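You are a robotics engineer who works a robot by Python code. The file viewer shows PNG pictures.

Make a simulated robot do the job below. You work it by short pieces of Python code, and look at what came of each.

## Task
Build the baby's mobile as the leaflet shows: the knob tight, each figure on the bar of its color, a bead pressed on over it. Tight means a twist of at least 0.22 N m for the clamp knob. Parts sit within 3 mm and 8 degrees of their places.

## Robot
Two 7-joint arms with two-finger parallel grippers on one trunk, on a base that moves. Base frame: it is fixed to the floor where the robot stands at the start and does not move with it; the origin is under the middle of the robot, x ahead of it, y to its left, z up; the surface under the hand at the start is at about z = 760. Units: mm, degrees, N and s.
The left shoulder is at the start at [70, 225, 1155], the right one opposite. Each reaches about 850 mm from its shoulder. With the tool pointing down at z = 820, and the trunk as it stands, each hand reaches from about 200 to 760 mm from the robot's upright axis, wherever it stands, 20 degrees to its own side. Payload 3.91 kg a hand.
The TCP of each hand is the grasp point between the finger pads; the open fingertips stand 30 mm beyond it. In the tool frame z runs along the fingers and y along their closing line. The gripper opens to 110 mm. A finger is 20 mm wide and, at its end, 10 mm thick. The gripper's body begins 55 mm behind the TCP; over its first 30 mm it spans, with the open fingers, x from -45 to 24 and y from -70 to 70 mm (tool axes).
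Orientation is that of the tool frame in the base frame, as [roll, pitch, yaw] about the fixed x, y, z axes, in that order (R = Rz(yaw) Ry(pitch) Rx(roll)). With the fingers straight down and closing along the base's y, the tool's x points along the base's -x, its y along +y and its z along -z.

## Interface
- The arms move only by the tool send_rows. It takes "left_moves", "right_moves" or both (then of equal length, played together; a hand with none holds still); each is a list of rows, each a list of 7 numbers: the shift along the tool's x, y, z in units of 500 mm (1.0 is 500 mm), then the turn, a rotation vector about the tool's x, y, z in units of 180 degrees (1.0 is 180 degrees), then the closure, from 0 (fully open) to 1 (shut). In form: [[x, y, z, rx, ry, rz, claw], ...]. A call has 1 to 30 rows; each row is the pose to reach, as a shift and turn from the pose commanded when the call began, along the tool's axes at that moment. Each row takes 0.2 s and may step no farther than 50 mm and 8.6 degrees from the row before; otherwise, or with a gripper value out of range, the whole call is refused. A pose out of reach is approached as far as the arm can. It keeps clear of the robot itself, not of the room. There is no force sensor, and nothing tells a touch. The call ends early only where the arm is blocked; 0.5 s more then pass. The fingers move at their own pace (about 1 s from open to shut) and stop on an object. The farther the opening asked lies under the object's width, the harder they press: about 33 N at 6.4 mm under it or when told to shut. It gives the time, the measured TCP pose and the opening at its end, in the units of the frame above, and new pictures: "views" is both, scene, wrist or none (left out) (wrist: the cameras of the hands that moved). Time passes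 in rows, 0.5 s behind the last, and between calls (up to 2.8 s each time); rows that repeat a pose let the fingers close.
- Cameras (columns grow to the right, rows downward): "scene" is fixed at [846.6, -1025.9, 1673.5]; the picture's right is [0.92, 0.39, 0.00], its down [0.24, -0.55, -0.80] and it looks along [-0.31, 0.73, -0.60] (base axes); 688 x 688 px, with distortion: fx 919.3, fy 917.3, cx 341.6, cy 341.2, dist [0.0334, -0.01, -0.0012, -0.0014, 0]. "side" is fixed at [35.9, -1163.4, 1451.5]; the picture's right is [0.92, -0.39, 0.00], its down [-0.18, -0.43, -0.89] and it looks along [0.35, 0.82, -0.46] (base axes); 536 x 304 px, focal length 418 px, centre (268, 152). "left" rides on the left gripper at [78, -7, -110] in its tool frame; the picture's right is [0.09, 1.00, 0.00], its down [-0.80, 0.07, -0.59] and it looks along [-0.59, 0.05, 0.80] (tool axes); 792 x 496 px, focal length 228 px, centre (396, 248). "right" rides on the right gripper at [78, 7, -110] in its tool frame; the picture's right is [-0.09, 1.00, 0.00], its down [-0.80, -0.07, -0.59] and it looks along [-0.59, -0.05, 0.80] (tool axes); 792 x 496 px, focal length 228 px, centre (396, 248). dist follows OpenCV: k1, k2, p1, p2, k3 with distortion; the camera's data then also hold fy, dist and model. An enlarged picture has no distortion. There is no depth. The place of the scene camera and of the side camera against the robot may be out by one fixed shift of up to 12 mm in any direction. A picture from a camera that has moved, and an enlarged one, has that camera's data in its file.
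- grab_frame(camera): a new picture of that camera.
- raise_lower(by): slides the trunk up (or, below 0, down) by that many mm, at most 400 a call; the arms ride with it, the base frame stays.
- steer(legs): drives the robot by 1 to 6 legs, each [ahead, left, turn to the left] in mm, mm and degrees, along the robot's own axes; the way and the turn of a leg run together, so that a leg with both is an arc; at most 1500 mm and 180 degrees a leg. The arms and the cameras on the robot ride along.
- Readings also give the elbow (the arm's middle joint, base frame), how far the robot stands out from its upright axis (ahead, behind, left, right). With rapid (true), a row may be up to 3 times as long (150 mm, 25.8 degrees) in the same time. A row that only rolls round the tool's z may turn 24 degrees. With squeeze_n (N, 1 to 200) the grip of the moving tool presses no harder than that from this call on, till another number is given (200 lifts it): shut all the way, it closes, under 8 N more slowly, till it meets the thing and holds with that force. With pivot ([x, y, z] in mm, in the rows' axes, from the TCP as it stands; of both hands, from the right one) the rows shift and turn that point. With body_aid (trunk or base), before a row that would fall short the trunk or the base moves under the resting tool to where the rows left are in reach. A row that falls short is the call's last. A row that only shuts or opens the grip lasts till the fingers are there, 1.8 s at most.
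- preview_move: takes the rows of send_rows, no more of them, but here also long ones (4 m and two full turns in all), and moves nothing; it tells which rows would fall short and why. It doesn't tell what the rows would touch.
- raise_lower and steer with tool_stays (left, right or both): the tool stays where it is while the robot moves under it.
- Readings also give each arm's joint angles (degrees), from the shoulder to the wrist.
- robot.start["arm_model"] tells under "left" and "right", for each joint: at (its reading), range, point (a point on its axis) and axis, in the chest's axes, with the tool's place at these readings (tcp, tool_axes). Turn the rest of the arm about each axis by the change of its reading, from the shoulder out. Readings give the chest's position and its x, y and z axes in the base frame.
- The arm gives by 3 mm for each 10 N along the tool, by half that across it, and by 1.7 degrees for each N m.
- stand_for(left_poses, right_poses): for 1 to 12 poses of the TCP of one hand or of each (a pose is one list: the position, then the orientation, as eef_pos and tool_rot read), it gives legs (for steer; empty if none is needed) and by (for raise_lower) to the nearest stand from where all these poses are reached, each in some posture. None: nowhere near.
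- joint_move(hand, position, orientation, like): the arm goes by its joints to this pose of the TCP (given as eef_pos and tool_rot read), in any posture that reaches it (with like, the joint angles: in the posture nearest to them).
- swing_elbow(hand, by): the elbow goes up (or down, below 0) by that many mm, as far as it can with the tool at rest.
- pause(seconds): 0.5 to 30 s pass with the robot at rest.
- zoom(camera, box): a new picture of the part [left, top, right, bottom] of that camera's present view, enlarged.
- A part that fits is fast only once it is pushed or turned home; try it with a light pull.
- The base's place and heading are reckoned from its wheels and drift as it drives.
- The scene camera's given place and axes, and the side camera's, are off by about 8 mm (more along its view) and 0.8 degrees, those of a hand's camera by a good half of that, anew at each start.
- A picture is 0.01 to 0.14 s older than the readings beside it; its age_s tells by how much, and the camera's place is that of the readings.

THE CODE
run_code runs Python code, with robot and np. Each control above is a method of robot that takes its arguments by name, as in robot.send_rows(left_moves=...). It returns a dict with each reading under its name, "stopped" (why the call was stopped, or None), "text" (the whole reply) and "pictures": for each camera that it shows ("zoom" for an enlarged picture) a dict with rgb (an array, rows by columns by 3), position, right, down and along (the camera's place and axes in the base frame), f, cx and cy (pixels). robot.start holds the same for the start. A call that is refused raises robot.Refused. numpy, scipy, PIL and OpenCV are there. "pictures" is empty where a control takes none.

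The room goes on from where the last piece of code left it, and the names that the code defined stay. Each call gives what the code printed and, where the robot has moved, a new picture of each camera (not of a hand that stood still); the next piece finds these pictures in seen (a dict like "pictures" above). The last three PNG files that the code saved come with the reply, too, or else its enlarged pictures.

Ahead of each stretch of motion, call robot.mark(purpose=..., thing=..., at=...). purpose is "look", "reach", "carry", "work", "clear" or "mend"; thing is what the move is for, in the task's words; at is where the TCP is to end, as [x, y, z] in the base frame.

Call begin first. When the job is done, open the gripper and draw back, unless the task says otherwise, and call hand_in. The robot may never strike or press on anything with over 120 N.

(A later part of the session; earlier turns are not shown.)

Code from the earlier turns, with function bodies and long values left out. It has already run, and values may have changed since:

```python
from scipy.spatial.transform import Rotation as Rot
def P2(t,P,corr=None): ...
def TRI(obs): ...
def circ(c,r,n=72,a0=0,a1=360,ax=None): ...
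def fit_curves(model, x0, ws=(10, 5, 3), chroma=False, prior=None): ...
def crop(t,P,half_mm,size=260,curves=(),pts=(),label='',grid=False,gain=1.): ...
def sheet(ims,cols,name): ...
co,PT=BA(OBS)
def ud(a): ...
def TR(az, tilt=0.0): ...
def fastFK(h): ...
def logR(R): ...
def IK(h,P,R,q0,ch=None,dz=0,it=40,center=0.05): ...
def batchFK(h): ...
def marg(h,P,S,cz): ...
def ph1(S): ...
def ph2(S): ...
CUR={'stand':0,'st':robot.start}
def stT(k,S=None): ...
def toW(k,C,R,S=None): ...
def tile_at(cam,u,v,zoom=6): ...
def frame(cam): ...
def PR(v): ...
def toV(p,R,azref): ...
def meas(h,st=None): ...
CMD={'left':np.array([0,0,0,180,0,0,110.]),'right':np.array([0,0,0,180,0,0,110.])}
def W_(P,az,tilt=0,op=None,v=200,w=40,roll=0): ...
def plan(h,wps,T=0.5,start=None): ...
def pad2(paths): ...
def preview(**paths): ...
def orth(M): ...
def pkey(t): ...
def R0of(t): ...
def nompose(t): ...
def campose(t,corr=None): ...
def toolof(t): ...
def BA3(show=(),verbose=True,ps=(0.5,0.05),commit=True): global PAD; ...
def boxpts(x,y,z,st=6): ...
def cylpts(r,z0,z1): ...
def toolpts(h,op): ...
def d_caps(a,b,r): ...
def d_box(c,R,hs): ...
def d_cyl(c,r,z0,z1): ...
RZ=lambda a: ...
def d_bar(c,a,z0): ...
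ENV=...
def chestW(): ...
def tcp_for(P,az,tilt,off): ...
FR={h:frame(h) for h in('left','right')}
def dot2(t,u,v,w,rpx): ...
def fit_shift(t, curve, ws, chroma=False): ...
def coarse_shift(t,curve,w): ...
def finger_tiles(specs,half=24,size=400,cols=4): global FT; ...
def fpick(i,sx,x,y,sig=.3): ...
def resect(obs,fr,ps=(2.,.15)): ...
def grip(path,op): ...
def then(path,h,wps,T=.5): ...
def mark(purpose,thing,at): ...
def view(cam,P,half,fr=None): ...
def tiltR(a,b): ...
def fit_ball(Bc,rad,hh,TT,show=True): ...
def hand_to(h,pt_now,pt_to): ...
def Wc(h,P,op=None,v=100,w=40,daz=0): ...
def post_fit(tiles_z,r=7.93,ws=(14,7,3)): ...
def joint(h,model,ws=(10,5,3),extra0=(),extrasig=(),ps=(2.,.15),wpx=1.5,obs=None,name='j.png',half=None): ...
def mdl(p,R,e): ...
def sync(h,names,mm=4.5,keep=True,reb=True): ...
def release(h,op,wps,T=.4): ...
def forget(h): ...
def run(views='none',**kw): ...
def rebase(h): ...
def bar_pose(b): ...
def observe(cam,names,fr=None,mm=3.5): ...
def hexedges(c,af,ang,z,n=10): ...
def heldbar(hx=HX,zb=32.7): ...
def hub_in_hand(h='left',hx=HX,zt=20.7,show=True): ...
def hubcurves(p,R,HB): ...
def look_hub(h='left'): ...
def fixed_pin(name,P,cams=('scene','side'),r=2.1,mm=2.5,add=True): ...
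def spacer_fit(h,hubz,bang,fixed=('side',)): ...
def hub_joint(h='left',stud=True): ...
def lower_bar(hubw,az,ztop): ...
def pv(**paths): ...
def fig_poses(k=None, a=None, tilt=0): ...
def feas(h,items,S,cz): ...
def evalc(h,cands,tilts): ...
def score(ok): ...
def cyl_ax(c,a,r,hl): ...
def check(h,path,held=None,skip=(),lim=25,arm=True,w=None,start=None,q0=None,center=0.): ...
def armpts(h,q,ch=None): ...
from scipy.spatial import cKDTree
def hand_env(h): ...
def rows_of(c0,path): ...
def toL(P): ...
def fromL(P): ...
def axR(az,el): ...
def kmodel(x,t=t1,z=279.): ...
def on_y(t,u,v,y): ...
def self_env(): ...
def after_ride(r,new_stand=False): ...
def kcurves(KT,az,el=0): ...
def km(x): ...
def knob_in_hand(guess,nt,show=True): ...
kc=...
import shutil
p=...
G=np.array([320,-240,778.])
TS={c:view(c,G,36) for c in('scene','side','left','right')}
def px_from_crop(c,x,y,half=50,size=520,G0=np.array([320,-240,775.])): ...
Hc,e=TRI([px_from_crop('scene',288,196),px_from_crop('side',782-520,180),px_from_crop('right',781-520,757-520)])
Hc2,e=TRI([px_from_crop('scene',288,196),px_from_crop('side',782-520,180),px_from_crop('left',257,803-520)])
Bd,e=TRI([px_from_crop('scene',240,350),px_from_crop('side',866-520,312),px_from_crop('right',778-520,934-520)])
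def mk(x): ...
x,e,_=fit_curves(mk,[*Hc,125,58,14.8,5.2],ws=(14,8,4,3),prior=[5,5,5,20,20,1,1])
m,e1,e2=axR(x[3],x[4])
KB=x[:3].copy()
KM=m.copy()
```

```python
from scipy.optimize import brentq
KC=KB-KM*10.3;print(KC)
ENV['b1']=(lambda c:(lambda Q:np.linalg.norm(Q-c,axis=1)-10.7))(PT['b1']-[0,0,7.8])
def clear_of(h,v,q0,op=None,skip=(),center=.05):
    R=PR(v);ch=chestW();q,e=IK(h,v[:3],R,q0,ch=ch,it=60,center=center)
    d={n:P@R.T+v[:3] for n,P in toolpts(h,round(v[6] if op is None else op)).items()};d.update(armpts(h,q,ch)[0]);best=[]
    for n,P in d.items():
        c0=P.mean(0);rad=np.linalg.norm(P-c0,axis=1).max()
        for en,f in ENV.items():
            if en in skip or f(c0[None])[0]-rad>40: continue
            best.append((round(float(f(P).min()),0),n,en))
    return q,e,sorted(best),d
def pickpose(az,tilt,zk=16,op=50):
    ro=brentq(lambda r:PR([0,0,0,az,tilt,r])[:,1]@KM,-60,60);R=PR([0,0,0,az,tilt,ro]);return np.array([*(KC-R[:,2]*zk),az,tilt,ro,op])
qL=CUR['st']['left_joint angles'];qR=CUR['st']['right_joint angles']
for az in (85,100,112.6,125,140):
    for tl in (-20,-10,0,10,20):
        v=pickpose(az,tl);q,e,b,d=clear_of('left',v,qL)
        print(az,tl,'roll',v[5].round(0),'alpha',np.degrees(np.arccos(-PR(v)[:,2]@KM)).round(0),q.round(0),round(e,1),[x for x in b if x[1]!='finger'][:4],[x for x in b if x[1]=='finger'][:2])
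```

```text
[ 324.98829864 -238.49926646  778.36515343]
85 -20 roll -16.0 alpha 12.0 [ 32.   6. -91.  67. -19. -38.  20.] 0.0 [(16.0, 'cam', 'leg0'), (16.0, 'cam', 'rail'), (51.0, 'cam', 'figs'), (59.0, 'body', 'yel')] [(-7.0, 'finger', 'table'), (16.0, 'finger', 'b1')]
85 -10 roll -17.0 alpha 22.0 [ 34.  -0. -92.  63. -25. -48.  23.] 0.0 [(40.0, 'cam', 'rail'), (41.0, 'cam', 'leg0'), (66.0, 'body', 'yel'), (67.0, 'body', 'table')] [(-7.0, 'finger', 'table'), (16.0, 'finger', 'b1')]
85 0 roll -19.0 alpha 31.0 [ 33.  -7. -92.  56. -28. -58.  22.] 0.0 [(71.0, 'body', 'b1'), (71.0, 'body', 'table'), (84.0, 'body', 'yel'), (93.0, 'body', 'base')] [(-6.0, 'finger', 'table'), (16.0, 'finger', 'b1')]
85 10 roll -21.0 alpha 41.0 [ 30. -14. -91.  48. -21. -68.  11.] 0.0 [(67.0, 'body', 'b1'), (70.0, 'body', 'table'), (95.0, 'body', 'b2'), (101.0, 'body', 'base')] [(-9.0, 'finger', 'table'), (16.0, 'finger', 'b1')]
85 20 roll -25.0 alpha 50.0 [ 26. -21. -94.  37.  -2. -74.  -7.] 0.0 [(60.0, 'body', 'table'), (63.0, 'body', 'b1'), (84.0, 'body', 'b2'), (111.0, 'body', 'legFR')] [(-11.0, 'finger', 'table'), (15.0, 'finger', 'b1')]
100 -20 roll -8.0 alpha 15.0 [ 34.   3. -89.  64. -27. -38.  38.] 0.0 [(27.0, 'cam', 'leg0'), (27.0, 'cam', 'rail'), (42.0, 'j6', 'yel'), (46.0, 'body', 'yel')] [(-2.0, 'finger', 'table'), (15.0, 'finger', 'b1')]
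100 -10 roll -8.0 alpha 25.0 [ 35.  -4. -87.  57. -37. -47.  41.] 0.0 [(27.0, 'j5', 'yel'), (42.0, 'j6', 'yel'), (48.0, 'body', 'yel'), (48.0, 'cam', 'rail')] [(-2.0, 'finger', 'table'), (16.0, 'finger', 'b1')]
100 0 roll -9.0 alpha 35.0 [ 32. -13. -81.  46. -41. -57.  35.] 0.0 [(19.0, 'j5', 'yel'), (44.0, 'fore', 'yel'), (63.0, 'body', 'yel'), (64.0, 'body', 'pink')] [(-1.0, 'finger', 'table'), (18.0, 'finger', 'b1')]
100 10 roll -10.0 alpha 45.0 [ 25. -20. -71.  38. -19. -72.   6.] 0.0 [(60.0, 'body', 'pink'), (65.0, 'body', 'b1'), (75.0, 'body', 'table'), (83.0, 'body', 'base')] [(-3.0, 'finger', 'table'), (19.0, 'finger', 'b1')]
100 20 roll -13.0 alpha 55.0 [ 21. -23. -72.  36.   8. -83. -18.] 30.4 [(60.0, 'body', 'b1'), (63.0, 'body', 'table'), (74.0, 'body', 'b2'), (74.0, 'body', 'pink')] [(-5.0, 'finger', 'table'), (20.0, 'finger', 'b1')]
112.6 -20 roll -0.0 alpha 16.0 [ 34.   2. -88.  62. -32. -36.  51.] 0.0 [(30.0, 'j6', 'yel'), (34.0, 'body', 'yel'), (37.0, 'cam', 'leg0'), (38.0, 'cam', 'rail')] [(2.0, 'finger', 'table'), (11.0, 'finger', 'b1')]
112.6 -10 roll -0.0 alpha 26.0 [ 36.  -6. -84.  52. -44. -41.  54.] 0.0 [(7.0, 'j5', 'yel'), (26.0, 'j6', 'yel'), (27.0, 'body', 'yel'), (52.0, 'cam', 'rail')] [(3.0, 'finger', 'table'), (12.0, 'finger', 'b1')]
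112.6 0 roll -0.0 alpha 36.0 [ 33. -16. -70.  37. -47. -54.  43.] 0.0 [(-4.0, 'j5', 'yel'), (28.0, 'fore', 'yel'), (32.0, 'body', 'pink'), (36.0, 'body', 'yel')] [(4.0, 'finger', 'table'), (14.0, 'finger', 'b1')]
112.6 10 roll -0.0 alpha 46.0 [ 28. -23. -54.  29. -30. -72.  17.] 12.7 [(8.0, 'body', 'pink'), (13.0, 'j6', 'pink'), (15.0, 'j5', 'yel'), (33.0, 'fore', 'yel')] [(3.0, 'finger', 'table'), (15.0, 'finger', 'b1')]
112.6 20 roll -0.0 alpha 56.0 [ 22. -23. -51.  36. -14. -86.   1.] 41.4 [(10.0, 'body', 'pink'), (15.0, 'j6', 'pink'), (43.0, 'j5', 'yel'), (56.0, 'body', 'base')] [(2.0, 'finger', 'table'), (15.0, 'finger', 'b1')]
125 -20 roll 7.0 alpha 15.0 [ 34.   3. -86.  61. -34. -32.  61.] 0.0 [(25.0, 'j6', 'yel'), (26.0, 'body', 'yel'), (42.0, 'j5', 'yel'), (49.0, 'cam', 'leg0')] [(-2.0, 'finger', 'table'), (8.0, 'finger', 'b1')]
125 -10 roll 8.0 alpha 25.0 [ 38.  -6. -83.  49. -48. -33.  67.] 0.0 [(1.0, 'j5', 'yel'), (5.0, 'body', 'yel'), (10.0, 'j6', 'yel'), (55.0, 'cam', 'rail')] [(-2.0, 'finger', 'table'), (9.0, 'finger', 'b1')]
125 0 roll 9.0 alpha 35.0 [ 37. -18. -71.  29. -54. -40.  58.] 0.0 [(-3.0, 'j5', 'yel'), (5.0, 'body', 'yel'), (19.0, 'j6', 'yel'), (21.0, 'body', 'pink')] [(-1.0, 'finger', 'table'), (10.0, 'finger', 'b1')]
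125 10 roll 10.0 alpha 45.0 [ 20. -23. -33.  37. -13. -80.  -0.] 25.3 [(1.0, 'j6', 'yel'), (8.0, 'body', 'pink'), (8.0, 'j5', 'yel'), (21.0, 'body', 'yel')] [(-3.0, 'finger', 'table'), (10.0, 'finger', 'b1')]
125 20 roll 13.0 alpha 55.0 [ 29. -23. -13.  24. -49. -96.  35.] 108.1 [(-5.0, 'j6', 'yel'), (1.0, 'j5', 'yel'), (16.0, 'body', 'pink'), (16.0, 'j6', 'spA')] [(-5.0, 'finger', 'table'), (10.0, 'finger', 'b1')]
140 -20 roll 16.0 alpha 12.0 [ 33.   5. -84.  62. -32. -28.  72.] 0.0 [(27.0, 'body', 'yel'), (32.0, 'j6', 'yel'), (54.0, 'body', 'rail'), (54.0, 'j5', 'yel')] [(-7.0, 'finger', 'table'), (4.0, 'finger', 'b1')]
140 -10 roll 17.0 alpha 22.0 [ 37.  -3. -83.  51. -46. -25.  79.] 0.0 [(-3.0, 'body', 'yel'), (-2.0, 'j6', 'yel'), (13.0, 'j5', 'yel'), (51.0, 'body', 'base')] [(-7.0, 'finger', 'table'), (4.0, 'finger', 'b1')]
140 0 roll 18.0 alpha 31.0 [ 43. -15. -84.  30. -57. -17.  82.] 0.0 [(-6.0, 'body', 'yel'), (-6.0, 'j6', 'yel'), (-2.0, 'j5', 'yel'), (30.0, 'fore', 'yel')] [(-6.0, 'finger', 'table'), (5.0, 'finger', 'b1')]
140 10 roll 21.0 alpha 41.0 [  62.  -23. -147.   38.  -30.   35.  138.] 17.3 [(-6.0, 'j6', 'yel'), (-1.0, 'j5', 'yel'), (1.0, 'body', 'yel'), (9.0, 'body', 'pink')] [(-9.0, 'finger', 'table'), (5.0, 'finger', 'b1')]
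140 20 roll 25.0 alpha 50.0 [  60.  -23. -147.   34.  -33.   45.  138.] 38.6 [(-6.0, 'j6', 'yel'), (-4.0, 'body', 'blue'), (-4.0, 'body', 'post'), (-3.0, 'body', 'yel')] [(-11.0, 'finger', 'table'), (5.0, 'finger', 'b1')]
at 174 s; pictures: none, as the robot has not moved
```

```python
def V_of(p,R,azref,op): return np.r_[toV(np.array(p,float),R,azref),op]
def dmin(d1,d2):
    out=[]
    for n1,P in d1.items():
        T=cKDTree(P)
        for n2,Q in d2.items(): out.append((round(float(T.query(Q)[0].min()),0),n1,n2))
    return sorted(out)[:4]
for tl in (40,45,50):
    v=pickpose(472.6,tl,14);q,e,b,d=clear_of('right',v,qR)
    print('pick',tl,v.round(1),q.round(0),round(e,1),[x for x in b if x[1]!='finger'][:4],[x for x in b if x[1]=='finger'][:2])
vp=pickpose(472.6,45,14);Rp=PR(vp);n_t=Rp.T@(-KM);print(n_t)
qp=clear_of('right',vp,qR)[0]
for Kh in ([335,-235,850],[320,-220,850],[340,-250,860],[320,-200,870]):
  for az,tl in ((292.6,-50),(280,-50),(305,-50),(292.6,-60)):
    R=TR(az,tl);vR=np.array([*(np.array(Kh)-R[:,2]*14),az,tl,0,34]);q0=qp.copy();q0[6]+=180
    q,e,b,d=clear_of('right',vR,q0);n=R@n_t
    zL=-n;xL=R[:,1]*np.sign(R[:,1]@ud(202));RL=np.array([xL,np.cross(zL,xL),zL]).T
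    vL=V_of(np.array(Kh)+n*14.7,RL,200,50);q2,e2,b2,d2=clear_of('left',vL,qL)
    print(Kh,az,tl,'R',q.round(0),round(e,1),b[:2],'\n    L',vL[3:6].round(0),q2.round(0),round(e2,1),b2[:2],dmin(d,d2))
```

```text
pick 40 [ 328.4 -246.8  789.1  472.6   40.    -0.1   50. ] [  60.   33. -129.   68.  -16.   32. -158.] 0.0 [(42.0, 'body', 'table'), (43.0, 'body', 'base'), (44.0, 'body', 'b2'), (49.0, 'body', 'b1')] [(-0.0, 'finger', 'table'), (14.0, 'finger', 'b1')]
pick 45 [ 328.8 -247.6  788.3  472.6   45.    -0.1   50. ] [  59.   32. -131.   63.  -11.   40. -156.] 0.0 [(35.0, 'body', 'table'), (38.0, 'body', 'b2'), (41.0, 'body', 'base'), (47.0, 'body', 'b1')] [(-0.0, 'finger', 'table'), (13.0, 'finger', 'b1')]
pick 50 [ 329.  -248.4  787.4  472.6   50.    -0.3   50. ] [  57.   30. -133.   58.   -5.   47. -153.] 0.0 [(28.0, 'body', 'table'), (30.0, 'body', 'b2'), (39.0, 'body', 'base'), (45.0, 'body', 'b1')] [(0.0, 'finger', 'table'), (12.0, 'finger', 'b1')]
[-0.98769279 -0.          0.15640636]
[335, -235, 850] 292.6 -50 R [ 49.  42. -95.  70. -48.  34.  -0.] 0.0 [(42.0, 'body', 'pink'), (60.0, 'finger', 'b1')] 
    L [203.  -0.  49.] [ 13.  18. -65.  83. -15. -21. 108.] 0.0 [(30.0, 'body', 'rail'), (36.0, 'body', 'leg0')] [(7.0, 'finger', 'finger'), (32.0, 'body', 'finger'), (38.0, 'body', 'body'), (57.0, 'finger', 'body')]
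[335, -235, 850] 280 -50 R [ 42.  49. -89.  78. -38.  28.  11.] 0.0 [(58.0, 'body', 'pink'), (61.0, 'finger', 'b1')] 
    L [190.  -0.  49.] [ 20.  18. -67.  78. -28. -13. 109.] 0.0 [(24.0, 'body', 'rail'), (33.0, 'body', 'leg0')] [(7.0, 'finger', 'finger'), (32.0, 'body', 'finger'), (38.0, 'body', 'body'), (57.0, 'finger', 'body')]
[335, -235, 850] 305 -50 R [  56.   34. -103.   60.  -56.   40.  -11.] 0.0 [(29.0, 'body', 'pink'), (39.0, 'j5', 'pink')] 
    L [215.  -0.  49.] [  7.  16. -66.  85.  -0. -26. 107.] 0.0 [(47.0, 'body', 'rail'), (50.0, 'body', 'leg0')] [(7.0, 'finger', 'finger'), (32.0, 'body', 'finger'), (38.0, 'body', 'body'), (57.0, 'finger', 'body')]
[335, -235, 850] 292.6 -60 R [  50.   38. -100.   59.  -47.   50.   -3.] 0.0 [(42.0, 'cam', 'toys'), (45.0, 'cam', 'b2')] 
    L [203.  -0.  39.] [ 13.  14. -62.  84. -22. -35. 110.] 0.0 [(40.0, 'body', 'yel'), (44.0, 'body', 'rail')] [(7.0, 'finger', 'finger'), (32.0, 'body', 'finger'), (38.0, 'body', 'body'), (57.0, 'finger', 'body')]
[320, -220, 850] 292.6 -50 R [ 48.  43. -94.  74. -47.  31.   2.] 0.0 [(34.0, 'j6', 'pink'), (37.0, 'body', 'pink')] 
    L [203.  -0.  49.] [ 11.  21. -67.  87. -14. -20. 109.] 0.0 [(23.0, 'body', 'leg0'), (24.0, 'body', 'rail')] [(7.0, 'finger', 'finger'), (32.0, 'body', 'finger'), (38.0, 'body', 'body'), (57.0, 'finger', 'body')]
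[320, -220, 850] 280 -50 R [ 41.  50. -89.  82. -36.  25.  12.] 0.0 [(57.0, 'body', 'pink'), (72.0, 'finger', 'b1')] 
    L [190.  -0.  49.] [ 19.  21. -68.  82. -26. -14. 109.] 0.0 [(21.0, 'body', 'leg0'), (21.0, 'body', 'rail')] [(7.0, 'finger', 'finger'), (32.0, 'body', 'finger'), (38.0, 'body', 'body'), (57.0, 'finger', 'body')]
[320, -220, 850] 305 -50 R [  54.   35. -101.   65.  -55.   36.   -9.] 0.0 [(18.0, 'body', 'pink'), (24.0, 'j5', 'pink')] 
    L [215.  -0.  49.] [  6.  19. -67.  88.   1. -25. 107.] 0.0 [(43.0, 'body', 'rail'), (46.0, 'body', 'leg0')] [(7.0, 'finger', 'finger'), (32.0, 'body', 'finger'), (38.0, 'body', 'body'), (57.0, 'finger', 'body')]
[320, -220, 850] 292.6 -60 R [ 48.  39. -98.  64. -46.  46.  -2.] 0.0 [(41.0, 'cam', 'b2'), (61.0, 'body', 'pink')] 
    L [203.  -0.  39.] [ 11.  17. -63.  88. -21. -34. 110.] 0.0 [(29.0, 'body', 'rail'), (31.0, 'body', 'leg0')] [(7.0, 'finger', 'finger'), (32.0, 'body', 'finger'), (38.0, 'body', 'body'), (57.0, 'finger', 'body')]
[340, -250, 860] 292.6 -50 R [ 51.  44. -96.  70. -50.  35.  -1.] 0.0 [(47.0, 'body', 'pink'), (73.0, 'body', 'blue')] 
    L [203.  -0.  49.] [ 13.  16. -65.  83. -16. -23. 108.] 0.0 [(43.0, 'body', 'yel'), (47.0, 'body', 'rail')] [(7.0, 'finger', 'finger'), (32.0, 'body', 'finger'), (38.0, 'body', 'body'), (57.0, 'finger', 'body')]
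[340, -250, 860] 280 -50 R [ 44.  51. -89.  79. -39.  30.  11.] 0.0 [(61.0, 'body', 'pink'), (88.0, 'body', 'blue')] 
    L [190.  -0.  49.] [ 21.  16. -67.  78. -28. -15. 109.] 0.0 [(29.0, 'body', 'yel'), (35.0, 'j6', 'yel')] [(7.0, 'finger', 'finger'), (32.0, 'body', 'finger'), (38.0, 'body', 'body'), (57.0, 'finger', 'body')]
[340, -250, 860] 305 -50 R [  58.   35. -104.   61.  -57.   42.  -12.] 0.0 [(33.0, 'body', 'pink'), (47.0, 'body', 'blue')] 
    L [215.  -0.  49.] [  8.  14. -66.  85.  -0. -28. 107.] 0.0 [(54.0, 'body', 'yel'), (61.0, 'body', 'rail')] [(7.0, 'finger', 'finger'), (32.0, 'body', 'finger'), (38.0, 'body', 'body'), (57.0, 'finger', 'body')]
[340, -250, 860] 292.6 -60 R [  52.   39. -101.   59.  -48.   52.   -4.] 0.0 [(41.0, 'cam', 'toys'), (66.0, 'body', 'pink')] 
    L [203.  -0.  39.] [ 14.  11. -61.  83. -23. -36. 110.] 0.0 [(31.0, 'body', 'yel'), (61.0, 'body', 'rail')] [(7.0, 'finger', 'finger'), (32.0, 'body', 'finger'), (38.0, 'body', 'body'), (57.0, 'finger', 'body')]
[320, -200, 870] 292.6 -50 R [ 49.  44. -93.  79. -47.  28.   6.] 0.0 [(9.0, 'j6', 'pink'), (14.0, 'body', 'pink')] 
    L [203.  -0.  49.] [ 12.  26. -66.  93. -15. -22. 112.] 0.0 [(10.0, 'body', 'rail'), (11.0, 'body', 'leg0')] [(7.0, 'finger', 'finger'), (32.0, 'body', 'finger'), (38.0, 'body', 'body'), (57.0, 'finger', 'body')]
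[320, -200, 870] 280 -50 R [ 42.  51. -88.  87. -36.  22.  15.] 0.0 [(36.0, 'body', 'pink'), (38.0, 'j6', 'pink')] 
    L [190.  -0.  49.] [ 20.  26. -68.  89. -28. -14. 112.] 0.0 [(2.0, 'body', 'rail'), (9.0, 'body', 'leg0')] [(7.0, 'finger', 'finger'), (32.0, 'body', 'finger'), (38.0, 'body', 'body'), (57.0, 'finger', 'body')]
[320, -200, 870] 305 -50 R [  56.   36. -100.   71.  -55.   34.   -4.] 0.0 [(-2.0, 'body', 'pink'), (4.0, 'j6', 'pink')] 
    L [215.  -0.  49.] [  6.  24. -67.  95.  -0. -27. 110.] 0.0 [(35.0, 'body', 'rail'), (37.0, 'body', 'leg0')] [(7.0, 'finger', 'finger'), (32.0, 'body', 'finger'), (38.0, 'body', 'body'), (57.0, 'finger', 'body')]
[320, -200, 870] 292.6 -60 R [ 48.  41. -96.  70. -46.  43.   2.] 0.0 [(35.0, 'body', 'pink'), (38.0, 'j6', 'pink')] 
    L [203.  -0.  39.] [ 11.  22. -61.  94. -24. -36. 113.] 0.0 [(20.0, 'body', 'rail'), (26.0, 'body', 'leg0')] [(7.0, 'finger', 'finger'), (32.0, 'body', 'finger'), (38.0, 'body', 'body'), (57.0, 'finger', 'body')]
at 174 s; pictures: none, as the robot has not moved
```

```python
vp=pickpose(472.6,45,16);vp[:3]+=KM*2;vp[5]=0;Rp=PR(vp);n_t=Rp.T@(-KM);c_t=Rp.T@(KC-vp[:3]);print(vp.round(1),c_t.round(1))
pre=vp[:3]-Rp[:,2]*42
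pa=plan('right',[W_([470,-250,1105],486,3,20,v=200),W_([385,-395,1085],478,18,52,v=230),W_([365,-375,940],474,36,52,v=230),W_(pre-Rp[:,2]*30,472.6,45,52,v=200),W_(pre,472.6,45,52,v=100)])
ENV['knob']=lambda Q:np.linalg.norm(Q-KC,axis=1)-20
ENV['Lh']=hand_env('left')
q=check('right',pa,lim=45);del ENV['Lh']
pv(right=pa)
Kh=np.array([340,-250,855.]);R=TR(292.6,-52);vR=np.array([*(Kh-R@c_t),292.6,-52,0,34]);n=R@n_t
zL=-n;xL=R[:,1]*np.sign(R[:,1]@ud(202));RL=np.array([xL,np.cross(zL,xL),zL]).T
vL=V_of(Kh+n*14.7,RL,200,50);print(vR.round(1),vL.round(1))
vp34=vp.copy();vp34[6]=34
mid=np.array([*(Kh-TR(472.6,45)@c_t),472.6,45,0,34]);Rm=PR(mid)
rolls=[V_of(mid[:3],Rm@Rot.from_euler('z',a,degrees=True).as_matrix(),400,34) for a in (45,90,135)]
print(np.round(rolls,0))
seqR=np.array([pa[8],pa[-1],vp,vp34,mid,*rolls,vR,vR,vR,vR])
vLp=vL.copy();vLp[:3]+=n*50
c=CMD['left'];v1=np.array([380,-80,1060,150,-25,25,50])
seqL=np.array([c,c,c,c,c,c,c,v1,v1,vLp,(vLp+vL)/2,vL])
pv(left=seqL,right=seqR)
```

```text
[ 328.9 -247.9  791.3  472.6   45.     0.    50. ] [-2.   0.  16.3]
right 16 rows; near: [(('finger', 'post'), (10.4, 0.0)), (('finger', 'knob'), (18.5, 16.0)), (('finger', 'b1'), (20.3, 16.0)), (('finger', 'pink'), (23.4, 0.0)), (('finger', 'table'), (32.7, 16.0)), (('cam', 'pink'), (35.9, 14.0)), (('finger', 'spB'), (36.4, 0.0))] ikerr 0.0 q [  64.   37. -130.   68.  -16.   41. -160.]
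preview 16 rows: every row is in reach
[ 345.4 -263.   863.5  292.6  -52.     0.    34. ] [ 335.9 -240.1  865.   202.6   -0.    47.    50. ]
[[ 344. -259.  868.  418.   30.   35.   34.]
 [ 344. -259.  868.  383.   -0.   45.   34.]
 [ 344. -259.  868.  347.  -30.   35.   34.]]
preview 12 rows: every row is in reach
at 174 s; pictures: scene, side
```

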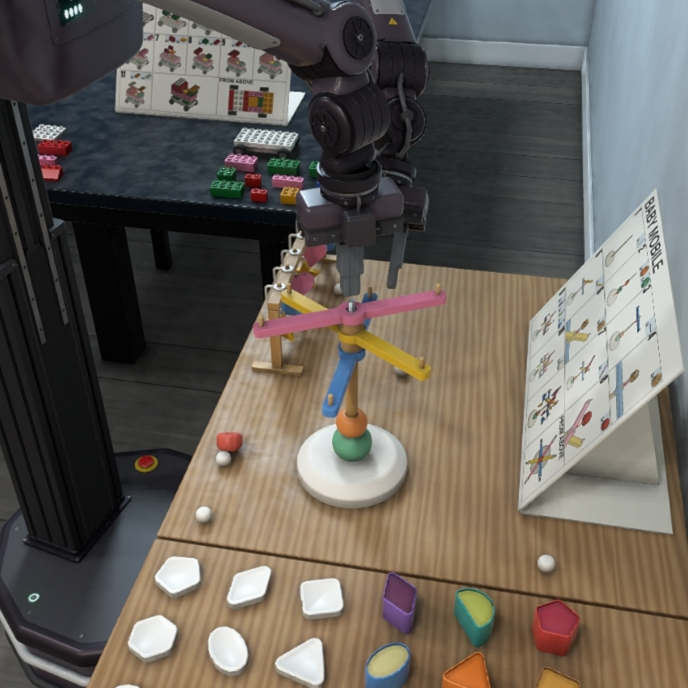

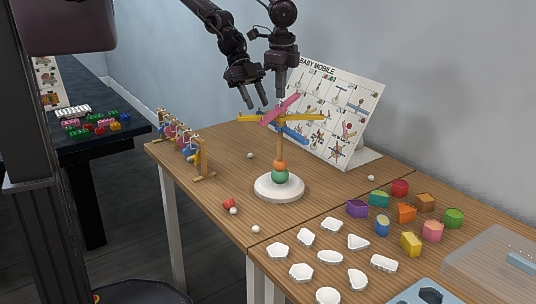

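```python
mark('mend','red knob',vp)
ok=run(right=pa)
o=sync('right',['b1','b2','b3','b4','b5','b6','p100','p280','rp1'],5)
p,R=toolof(FR['right'])
def fingers(h,op=None):
    p,R=toolof(FR[h]);op=CUR['st'][h+'_opening'] if op is None else op
    return [np.concatenate([np.linspace([-10,s*op/2,30],[10,s*op/2,30],12),np.linspace([-10,s*op/2,30],[-10,s*op/2,-10],15),np.linspace([10,s*op/2,30],[10,s*op/2,-10],15)])@R.T+p for s in(-1,1)]
m,e1,e2=axR(112.63,54.)
kc=[circ(KB,15,50,ax=(e1,e2)),circ(KB-m*3,17.8,50,ax=(e1,e2)),circ(KB-m*24,12.9,50,ax=(e1,e2))]
G=(KC+p+R[:,2]*20)/2
sheet([crop(view(c,G,60),G,60,500,curves=kc+fingers('right'),label=c,gain=1.4) for c in('right','scene','side')],3,'s.png')
```

```text
Traceback (most recent call last):
  File "code108", line 2, in <module>
    ok=run(right=pa)
  File "code44", line 12, in run
    for h in paths: print(h,'t',r['clock'],'meas',meas(h).round(2),'err',(meas(h)-CMD[h][:6]).round(2),'op',r[h+'_opening'],'q',r[h+'_joint angles'],'cz',r['chest position'][2])
                                                  ~~~~^^^
  File "code25", line 28, in meas
    st=st or CUR['st'];p,R=toW(CUR['stand'],*tool(st,h));return toV(p,R,CMD[h][3])
                                             ~~~~^^^^^^
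  File "code7", line 4, in tool
    def tool(st,h): return np.array(st[h+'_eef_pos'],float),Rm(st[h+'_tool_rot'])
                                                            ~~^^^^^^^^^^^^^^^^^^^
TypeError: 'numpy.ndarray' object is not callable
at 178 s; pictures: scene, right, side
```

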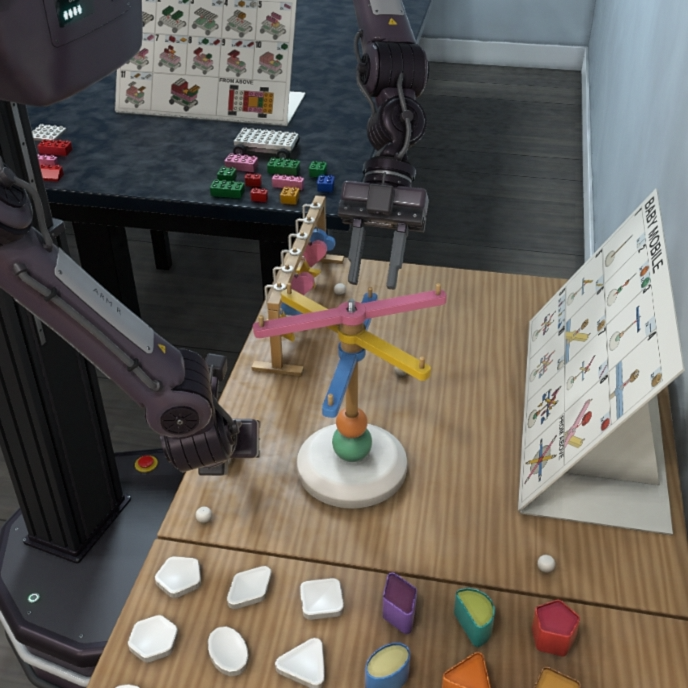

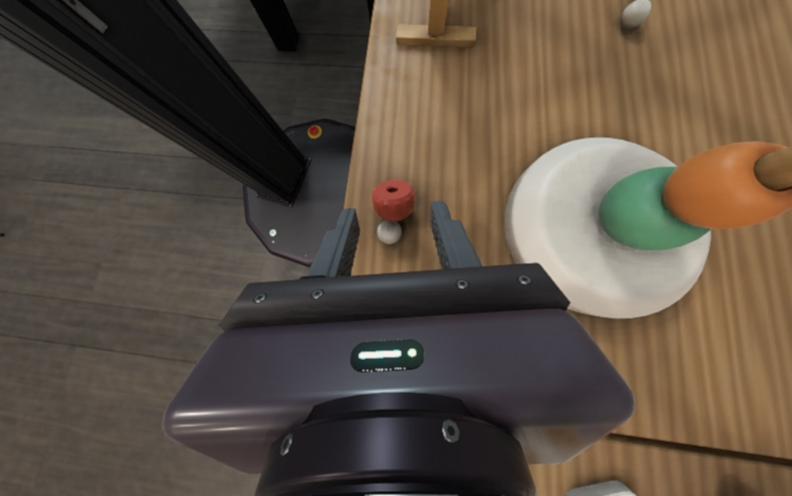

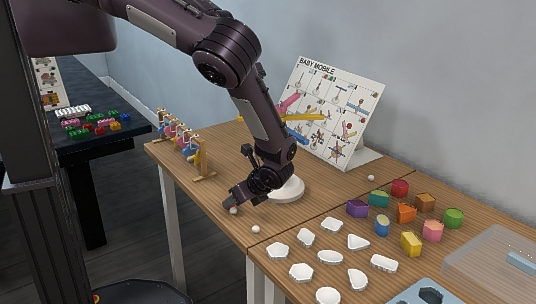

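```python
def Rm(rpy): return Rot.from_euler('xyz',rpy,degrees=True).as_matrix()
import types,dis
def used_globals():
    U={}
    def walk(co,fn):
        for i in dis.get_instructions(co):
            if i.opname=='LOAD_GLOBAL': U.setdefault(i.argval,set()).add(fn)
        for c_ in co.co_consts:
            if isinstance(c_,types.CodeType): walk(c_,fn)
    g=globals()
    for k_,f_ in list(g.items()):
        if isinstance(f_,types.FunctionType) and f_.__globals__ is g: walk(f_.__code__,k_)
    for k_,f_ in ENV.items():
        if isinstance(f_,types.FunctionType): walk(f_.__code__,'ENV.'+k_)
    return U
U_=used_globals()
print({k_:(type(globals()[k_]).__name__,sorted(v_)[:3]) for k_,v_ in U_.items() if k_ in globals() and not callable(globals()[k_]) and not isinstance(globals()[k_],types.ModuleType)})
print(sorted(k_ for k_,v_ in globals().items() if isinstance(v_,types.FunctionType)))
print(meas('right').round(1),CMD['right'].round(1),CUR['st']['right_joint angles'])
o=sync('right',['b1','b2','b3','b4','b5','b6','p100','p280','rp1'],5)
p,R=toolof(FR['right'])
def fingers(h,op=None):
    p,R=toolof(FR[h]);op=CUR['st'][h+'_opening'] if op is None else op
    return [np.concatenate([np.linspace([-10,s*op/2,30],[10,s*op/2,30],12),np.linspace([-10,s*op/2,30],[-10,s*op/2,-10],15),np.linspace([10,s*op/2,30],[10,s*op/2,-10],15)])@R.T+p for s in(-1,1)]
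m,e1,e2=axR(112.63,54.)
kc=[circ(KB,15,50,ax=(e1,e2)),circ(KB-m*3,17.8,50,ax=(e1,e2)),circ(KB-m*24,12.9,50,ax=(e1,e2))]
G=(KC+p+R[:,2]*20)/2
sheet([crop(view(c,G,60),G,60,600,curves=kc+fingers('right'),label=c,gain=1.4) for c in('right','side')],2,'s.png')
```

```text
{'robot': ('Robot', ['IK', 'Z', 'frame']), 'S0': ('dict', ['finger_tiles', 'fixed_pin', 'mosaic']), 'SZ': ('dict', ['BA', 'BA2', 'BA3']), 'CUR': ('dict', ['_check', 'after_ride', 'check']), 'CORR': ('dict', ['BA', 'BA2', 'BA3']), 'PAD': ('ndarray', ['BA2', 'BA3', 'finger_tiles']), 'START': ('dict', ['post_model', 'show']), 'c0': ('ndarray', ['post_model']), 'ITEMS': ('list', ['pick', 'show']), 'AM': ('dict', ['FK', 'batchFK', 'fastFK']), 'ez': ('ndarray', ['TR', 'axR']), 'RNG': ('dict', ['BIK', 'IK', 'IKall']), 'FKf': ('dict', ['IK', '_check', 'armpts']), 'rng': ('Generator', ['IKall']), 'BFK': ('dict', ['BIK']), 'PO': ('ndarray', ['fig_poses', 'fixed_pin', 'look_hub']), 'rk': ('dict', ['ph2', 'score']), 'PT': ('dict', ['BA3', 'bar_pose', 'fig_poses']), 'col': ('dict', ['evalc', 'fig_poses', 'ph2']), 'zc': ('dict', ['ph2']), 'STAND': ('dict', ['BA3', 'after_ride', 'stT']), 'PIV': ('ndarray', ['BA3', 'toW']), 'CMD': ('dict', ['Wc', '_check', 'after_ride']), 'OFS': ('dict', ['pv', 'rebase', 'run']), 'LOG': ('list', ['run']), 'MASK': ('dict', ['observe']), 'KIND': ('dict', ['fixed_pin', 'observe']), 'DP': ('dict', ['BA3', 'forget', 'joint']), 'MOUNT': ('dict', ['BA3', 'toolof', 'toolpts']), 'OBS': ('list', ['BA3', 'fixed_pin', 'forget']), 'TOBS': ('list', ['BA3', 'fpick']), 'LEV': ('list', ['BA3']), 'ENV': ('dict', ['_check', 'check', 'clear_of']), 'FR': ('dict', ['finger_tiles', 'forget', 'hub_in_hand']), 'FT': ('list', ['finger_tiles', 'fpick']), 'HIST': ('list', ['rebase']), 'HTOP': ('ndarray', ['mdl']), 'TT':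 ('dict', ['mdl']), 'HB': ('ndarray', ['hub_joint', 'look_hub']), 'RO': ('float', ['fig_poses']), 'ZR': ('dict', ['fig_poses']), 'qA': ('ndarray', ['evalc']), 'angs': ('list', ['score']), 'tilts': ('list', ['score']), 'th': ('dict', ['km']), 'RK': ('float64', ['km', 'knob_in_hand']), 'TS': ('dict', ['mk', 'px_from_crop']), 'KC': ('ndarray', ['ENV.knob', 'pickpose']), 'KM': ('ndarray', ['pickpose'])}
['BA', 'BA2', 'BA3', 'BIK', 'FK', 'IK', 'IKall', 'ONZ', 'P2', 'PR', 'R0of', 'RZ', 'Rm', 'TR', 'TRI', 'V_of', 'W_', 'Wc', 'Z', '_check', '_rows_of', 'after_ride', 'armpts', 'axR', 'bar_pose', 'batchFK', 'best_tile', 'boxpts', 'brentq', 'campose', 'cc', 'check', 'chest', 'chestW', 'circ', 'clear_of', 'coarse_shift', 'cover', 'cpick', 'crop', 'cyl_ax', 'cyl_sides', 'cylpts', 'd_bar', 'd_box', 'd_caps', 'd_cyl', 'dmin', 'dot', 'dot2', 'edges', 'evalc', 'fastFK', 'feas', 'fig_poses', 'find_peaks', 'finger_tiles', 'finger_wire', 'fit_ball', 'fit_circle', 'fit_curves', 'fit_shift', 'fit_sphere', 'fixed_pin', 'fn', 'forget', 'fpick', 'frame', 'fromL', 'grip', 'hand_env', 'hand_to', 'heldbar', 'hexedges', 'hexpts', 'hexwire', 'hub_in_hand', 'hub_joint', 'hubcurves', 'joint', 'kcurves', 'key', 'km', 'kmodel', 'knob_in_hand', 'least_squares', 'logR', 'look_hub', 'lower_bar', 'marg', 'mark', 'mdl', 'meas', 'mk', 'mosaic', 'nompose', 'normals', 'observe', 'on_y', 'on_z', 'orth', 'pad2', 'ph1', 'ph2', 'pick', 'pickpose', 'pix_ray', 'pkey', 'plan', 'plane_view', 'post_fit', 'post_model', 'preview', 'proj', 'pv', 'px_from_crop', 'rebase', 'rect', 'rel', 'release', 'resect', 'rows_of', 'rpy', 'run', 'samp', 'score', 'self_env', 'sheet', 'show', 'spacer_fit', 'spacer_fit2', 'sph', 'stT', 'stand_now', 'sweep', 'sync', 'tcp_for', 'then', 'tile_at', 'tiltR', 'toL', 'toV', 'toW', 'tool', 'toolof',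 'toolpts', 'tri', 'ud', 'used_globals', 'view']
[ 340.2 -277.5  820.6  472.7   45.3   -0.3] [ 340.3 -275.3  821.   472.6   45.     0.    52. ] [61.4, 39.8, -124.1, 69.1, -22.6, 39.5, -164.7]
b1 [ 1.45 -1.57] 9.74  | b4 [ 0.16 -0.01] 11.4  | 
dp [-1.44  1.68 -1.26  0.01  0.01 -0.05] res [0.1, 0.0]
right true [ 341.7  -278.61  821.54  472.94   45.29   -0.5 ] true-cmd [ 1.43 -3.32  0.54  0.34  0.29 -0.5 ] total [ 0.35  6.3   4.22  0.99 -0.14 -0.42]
at 178 s; pictures: obs.png, s.png
```

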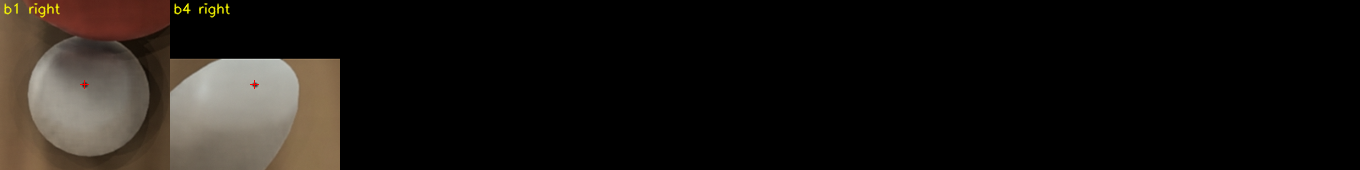

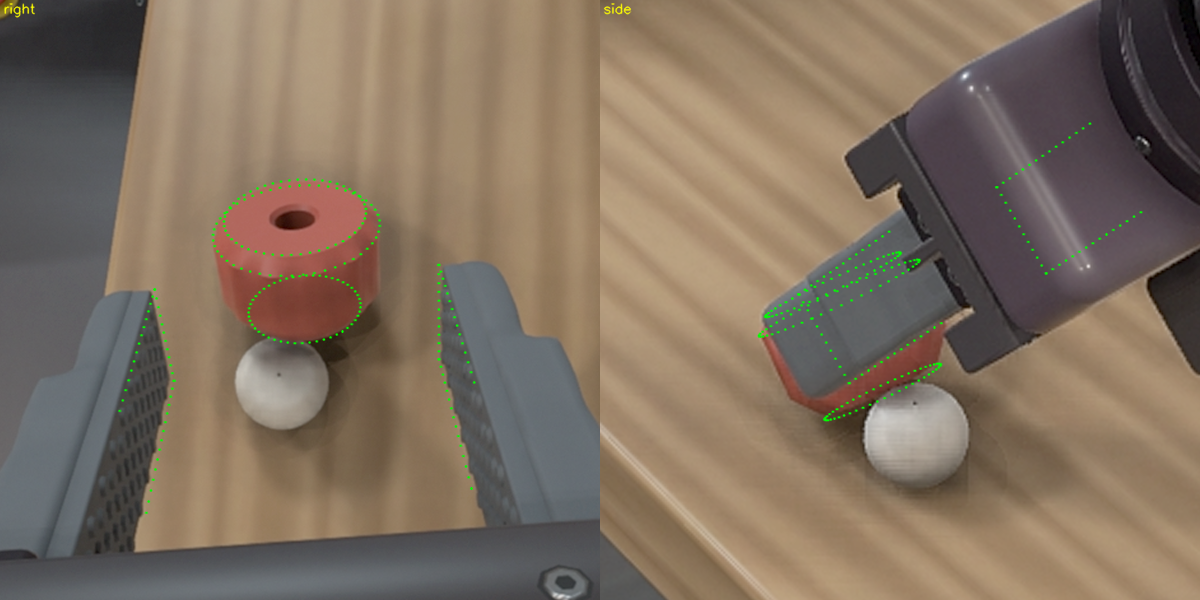

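```python
pa=grip(plan('right',[W_(vp[:3],472.6,45,None,v=80)],T=.4),0)
pa=then(pa,'right',[W_(vp[:3]+[2,0,32],472.6,45,0,v=70)],T=.4)
check('right',pa,skip=('knob',),w=34)
mark('mend','red knob',pa[-1])
ok=run(right=pa);del ENV['knob']
o=sync('right',['b1','b2','b4'],4)
p,R=toolof(FR['right'])
def kn_curves(c,nn):
    a=np.cross(nn,[.3,.5,.81]);a/=np.linalg.norm(a);b=np.cross(nn,a)
    return [circ(c-nn*10.3,15,50,ax=(a,b)),circ(c-nn*7.3,17.8,50,ax=(a,b)),circ(c+nn*7,17.6,50,ax=(a,b)),circ(c+nn*13.7,12.9,50,ax=(a,b))]
G=p+R@c_t
sheet([crop(view(c,G,40),G,40,600,curves=kn_curves(G,R@n_t)+fingers('right'),label=c,gain=1.4) for c in('right','side')],2,'s.png')
```

```text
right 11 rows; near: [(('finger', 'table'), (3.0, 5.0)), (('finger', 'b1'), (9.1, 6.0))] ikerr 0.0 q [  61.   38. -123.   72.  -23.   36. -163.]
right t 181.7 meas [ 329.34 -247.36  822.5   472.38   45.1     0.01] err [-1.51  0.51 -0.79 -0.22  0.1   0.01] op 34.9 q [60.8, 38.9, -123.0, 72.9, -22.3, 34.9, -162.6] cz 1393.3
b1 [-0.07 -0.38] 13.12  | b4 [-0.45  0.09] 11.94  | 
dp [ 0.05  0.34 -0.36  0.    0.01 -0.02] res [0.0, 0.0]
right true [ 330.53 -247.56  822.37  472.75   45.02   -0.28] true-cmd [-0.32  0.31 -0.92  0.15  0.02 -0.28] total [ 0.03  6.61  3.3   1.13 -0.12 -0.71]
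at 182 s; pictures: scene, right, side, obs.png, s.png
```

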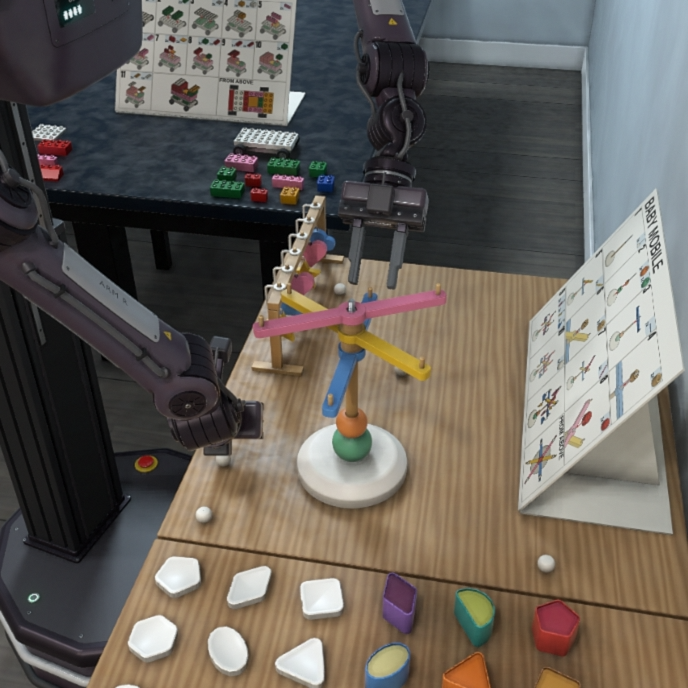

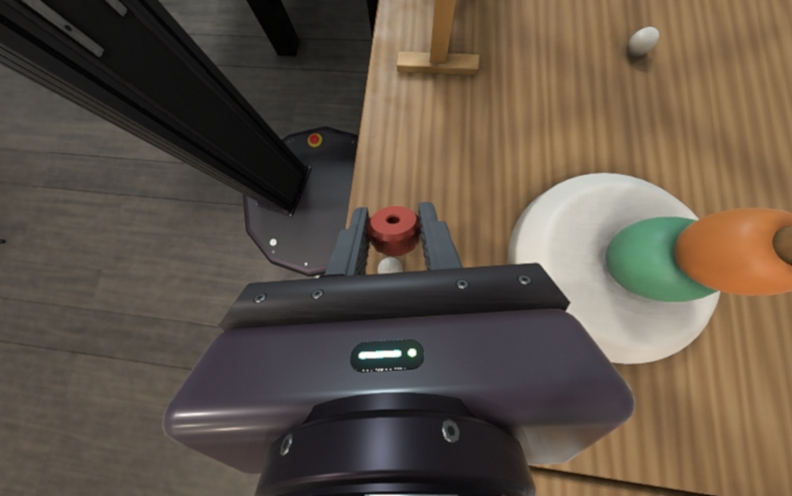

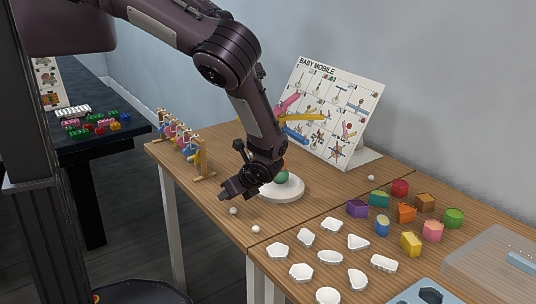

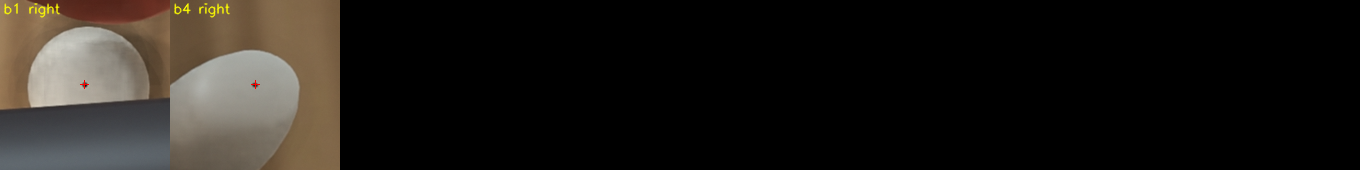

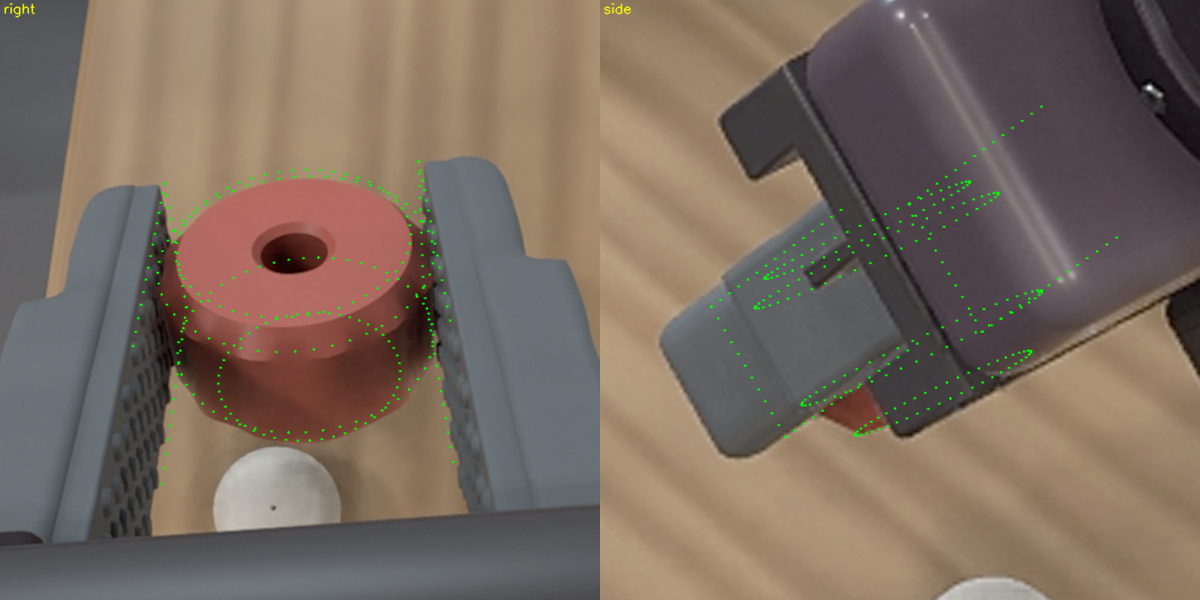

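```python
def fit_knob_bottom(h,c_guess,n_guess):
    FR[h]=FR[h];p,R=toolof(FR[h]);t=view(h,p+R@c_guess,30);a0=np.cross(n_guess,[0,1.,0]);a0/=np.linalg.norm(a0);b0=np.cross(n_guess,a0)
    def cur(x):
        Q=Rot.from_rotvec(np.radians(x[3]*a0+x[4]*b0)).as_matrix();return x[:3],Q@n_guess,Q@a0,Q@b0
    def md(x):
        c,nn,a,b=cur(x);return [(t,circ(c-nn*10.3,15,80,ax=(a,b))@R.T+p),(t,circ(c-nn*10.3,5,40,ax=(a,b))@R.T+p)]
    x,e,_=fit_curves(md,[*c_guess,0,0],ws=(14,8,4,3),prior=[3,1,3,9,5]);return (*cur(x)[:2],e)
c_t2,n_t2,e=fit_knob_bottom('right',c_t,n_t);print(c_t2.round(2),n_t2.round(3),e)
from scipy.spatial.transform import Slerp
def ease(s): s=np.clip(s,0,1);return s*s*(3-2*s)
def trap(s,a=.18):
    s=np.clip(s,0,1);v=1/(1-a);return np.where(s<a,v*s*s/(2*a),np.where(s>1-a,1-v*(1-s)**2/(2*a),v*(s-a/2)))
def with_rot(path,Rs,az0):
    out=path.copy();az=az0
    for i,R in enumerate(Rs): out[i,:6]=toV(path[i,:3],R,az);az=out[i,3]
    return out
N=27;ss=np.arange(1,N+1)/N;cR=CMD['right'].copy();K0=cR[:3]+PR(cR)@c_t2
Rs=[PR([0,0,0,cR[3]+(472.6-cR[3])*s,cR[4]+(52-cR[4])*s,cR[5]*(1-s)])@Rot.from_euler('z',180*float(trap(s,.15)),degrees=True).as_matrix() for s in ss]
pr=np.array([[*(K0+(Kh-K0)*ease(s*1.6)-R@c_t2),0,0,0,0] for s,R in zip(ss,Rs)]);pr=with_rot(pr,Rs,cR[3]);print(pr[-1].round(1))
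nW=Rs[-1]@n_t2;zL=-nW;xL=Rs[-1][:,1]*np.sign(Rs[-1][:,1]@ud(202));xL-=zL*(xL@zL);xL/=np.linalg.norm(xL);RL=np.array([xL,np.cross(zL,xL),zL]).T
vL=V_of(Kh+nW*14.7,RL,200,50);vLp=vL.copy();vLp[:3]+=nW*48;print(vL.round(1),vLp.round(1))
cL=CMD['left'].copy()
pl=plan('left',[Wc('left',[440,-50,1030],50,v=85),Wc('left',[335,-95,1010],50,v=85),Wc('left',vLp[:3]+nW*45,50,v=85),Wc('left',vLp[:3],50,v=60)],T=.9);n_=len(pl);print(n_)
sl=Slerp([0,1],Rot.from_matrix([PR(cL),RL]));pl=with_rot(pl,sl(ease(np.arange(1,n_+1)/n_*1.25-.1)).as_matrix(),cL[3])
check('right',pr,lim=45,w=35);check('left',pl,lim=45);pv(left=pl,right=pr)
def maxstep(h,p):
    f=np.vstack([CMD[h],p]);return max(np.linalg.norm(np.diff(f[:,:3],axis=0),axis=1)).round(1),max(np.degrees(np.linalg.norm(logR(PR(a).T@PR(b)))) for a,b in zip(f,f[1:])).round(2)
print(maxstep('right',pr),maxstep('left',pl))
```

```text
[-2.98  0.   15.74] [-0.988 -0.002  0.155] 0.1067230808231207
[ 345.5 -263.1  862.3  292.6  -52.     0.     0. ]
[ 335.9 -240.1  865.   202.5    0.1   46.9   50. ] [ 322.5 -207.7  897.8  202.5    0.1   46.9   50. ]
25
right 27 rows; near: [(('cam', 'pink'), (12.6, 6.3)), (('cam', 'blue'), (20.7, 14.3)), (('finger', 'b1'), (29.0, 0.0)), (('finger', 'table'), (34.0, 0.0)), (('body', 'pink'), (40.2, 14.7))] ikerr 0.0 q [ 42.  41. -79.  62. -63.  32. -12.]
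left 25 rows; near: [(('finger', 'blue'), (13.2, 0.0)), (('body', 'rail'), (30.0, 20.7)), (('body', 'leg0'), (36.9, 21.3)), (('body', 'yel'), (40.2, 20.7)), (('finger', 'yel'), (44.6, 9.7))] ikerr 0.0 q [  45.   26. -104.   95.   -4.  -24.  143.]
preview 27 rows: every row is in reach
(np.float64(4.2), np.float64(7.85)) (np.float64(16.7), np.float64(7.38))
at 182 s; pictures: scene, side, 756_zoom.png
```

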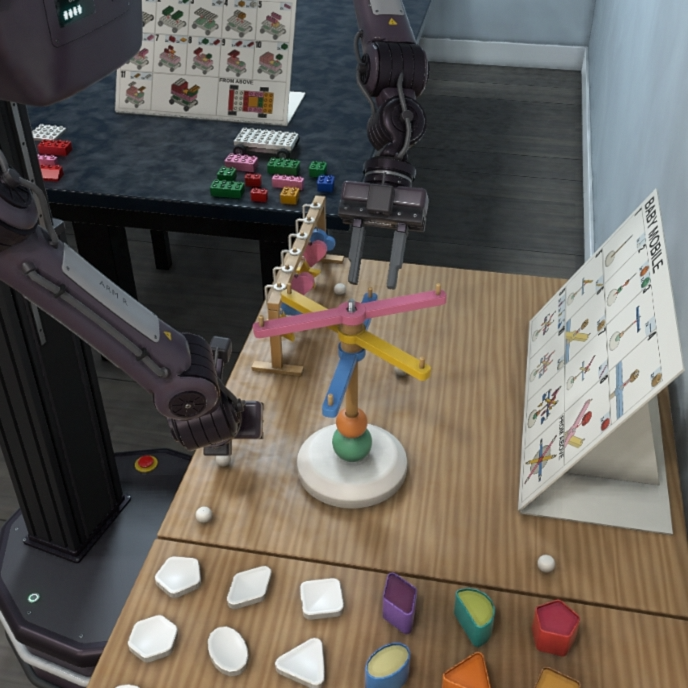

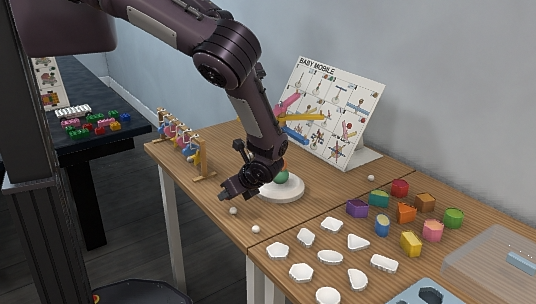

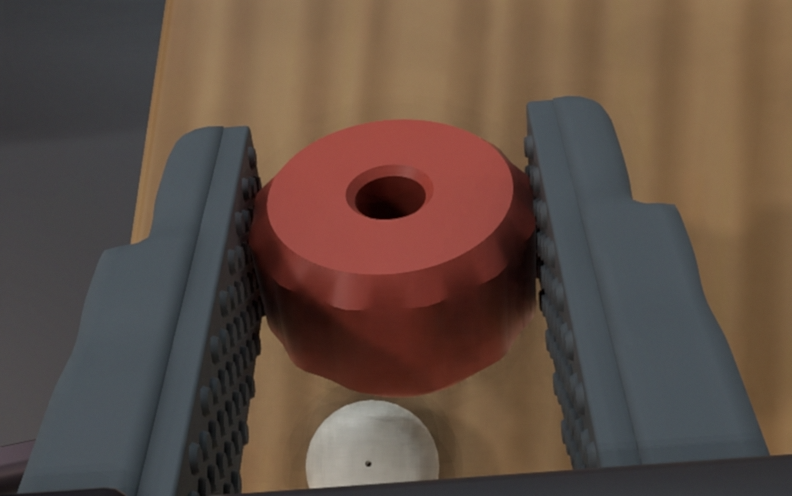

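```python
pr=np.array([[*(K0+(Kh-K0)*ease((s-.38)/.55)-R@c_t2),0,0,0,0] for s,R in zip(ss,Rs)]);pr=with_rot(pr,Rs,cR[3])
check('right',pr,lim=45,w=35)
if pv(left=pl,right=pr):
    mark('mend','red knob',pr[-1])
    ok=run(left=pl,right=pr)
    o=sync('left',['b1','b2','b3','b4','b5','b6','p280'],5);shutil.copy('obs.png','obsL.png')
    o=sync('right',['b1','b2','b3','b4','b5','b6'],5)
```

```text
right 27 rows; near: [(('finger', 'b1'), (9.3, 12.0)), (('finger', 'table'), (19.0, 11.0)), (('cam', 'pink'), (26.9, 4.0)), (('body', 'b2'), (36.7, 12.0)), (('cam', 'blue'), (42.6, 10.0))] ikerr 0.0 q [ 41.  40. -76.  61. -65.  30. -14.]
preview 27 rows: every row is in reach
left t 188.2 meas [ 322.76 -207.06  897.4   202.28   -0.2    46.6 ] err [ 0.25  0.6  -0.41 -0.24 -0.27 -0.34] op 49.7 q [43.8, 26.1, -103.1, 95.0, -3.8, -23.9, 141.6] cz 1395.8
right t 188.2 meas [ 343.24 -262.56  862.7   291.98  -51.9     0.89] err [-2.23  0.58  0.36 -0.62  0.1   0.89] op 34.9 q [38.9, 41.5, -74.3, 63.7, -63.6, 28.7, -13.0] cz 1395.8
b1 [-0.31 -1.19] 13.02  | b2 [-0.32 -1.25] 11.26  | 
dp [ 0.32  1.06  0.03 -0.03  0.   -0.01] res [0.1, 0.1]
left true [ 323.83 -207.27  897.45  202.28   -0.35   46.48] true-cmd [ 1.32  0.39 -0.36 -0.24 -0.42 -0.45] total [-1.75  5.58 -0.45 -0.01 -0.27 -0.32]
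b1 [-0.2   1.12] 9.42  | b4 [0.03 0.92] 1.78  | b5 [2.35 0.58] 1.33 X | b6 [2.07 3.16] 1.97  | 
dp [ 2.65 -2.96  3.94  0.16 -0.5  -0.66] res [0.2, 0.5, 1.2]
right true [ 342.35 -258.22  860.17  292.58  -51.79    2.21] true-cmd [-3.13  4.92 -2.17 -0.02  0.21  2.21] total [-3.09 11.53  1.13  1.11  0.09  1.5 ]
at 188 s; pictures: scene, right, left, side, obsL.png, obs.png
```

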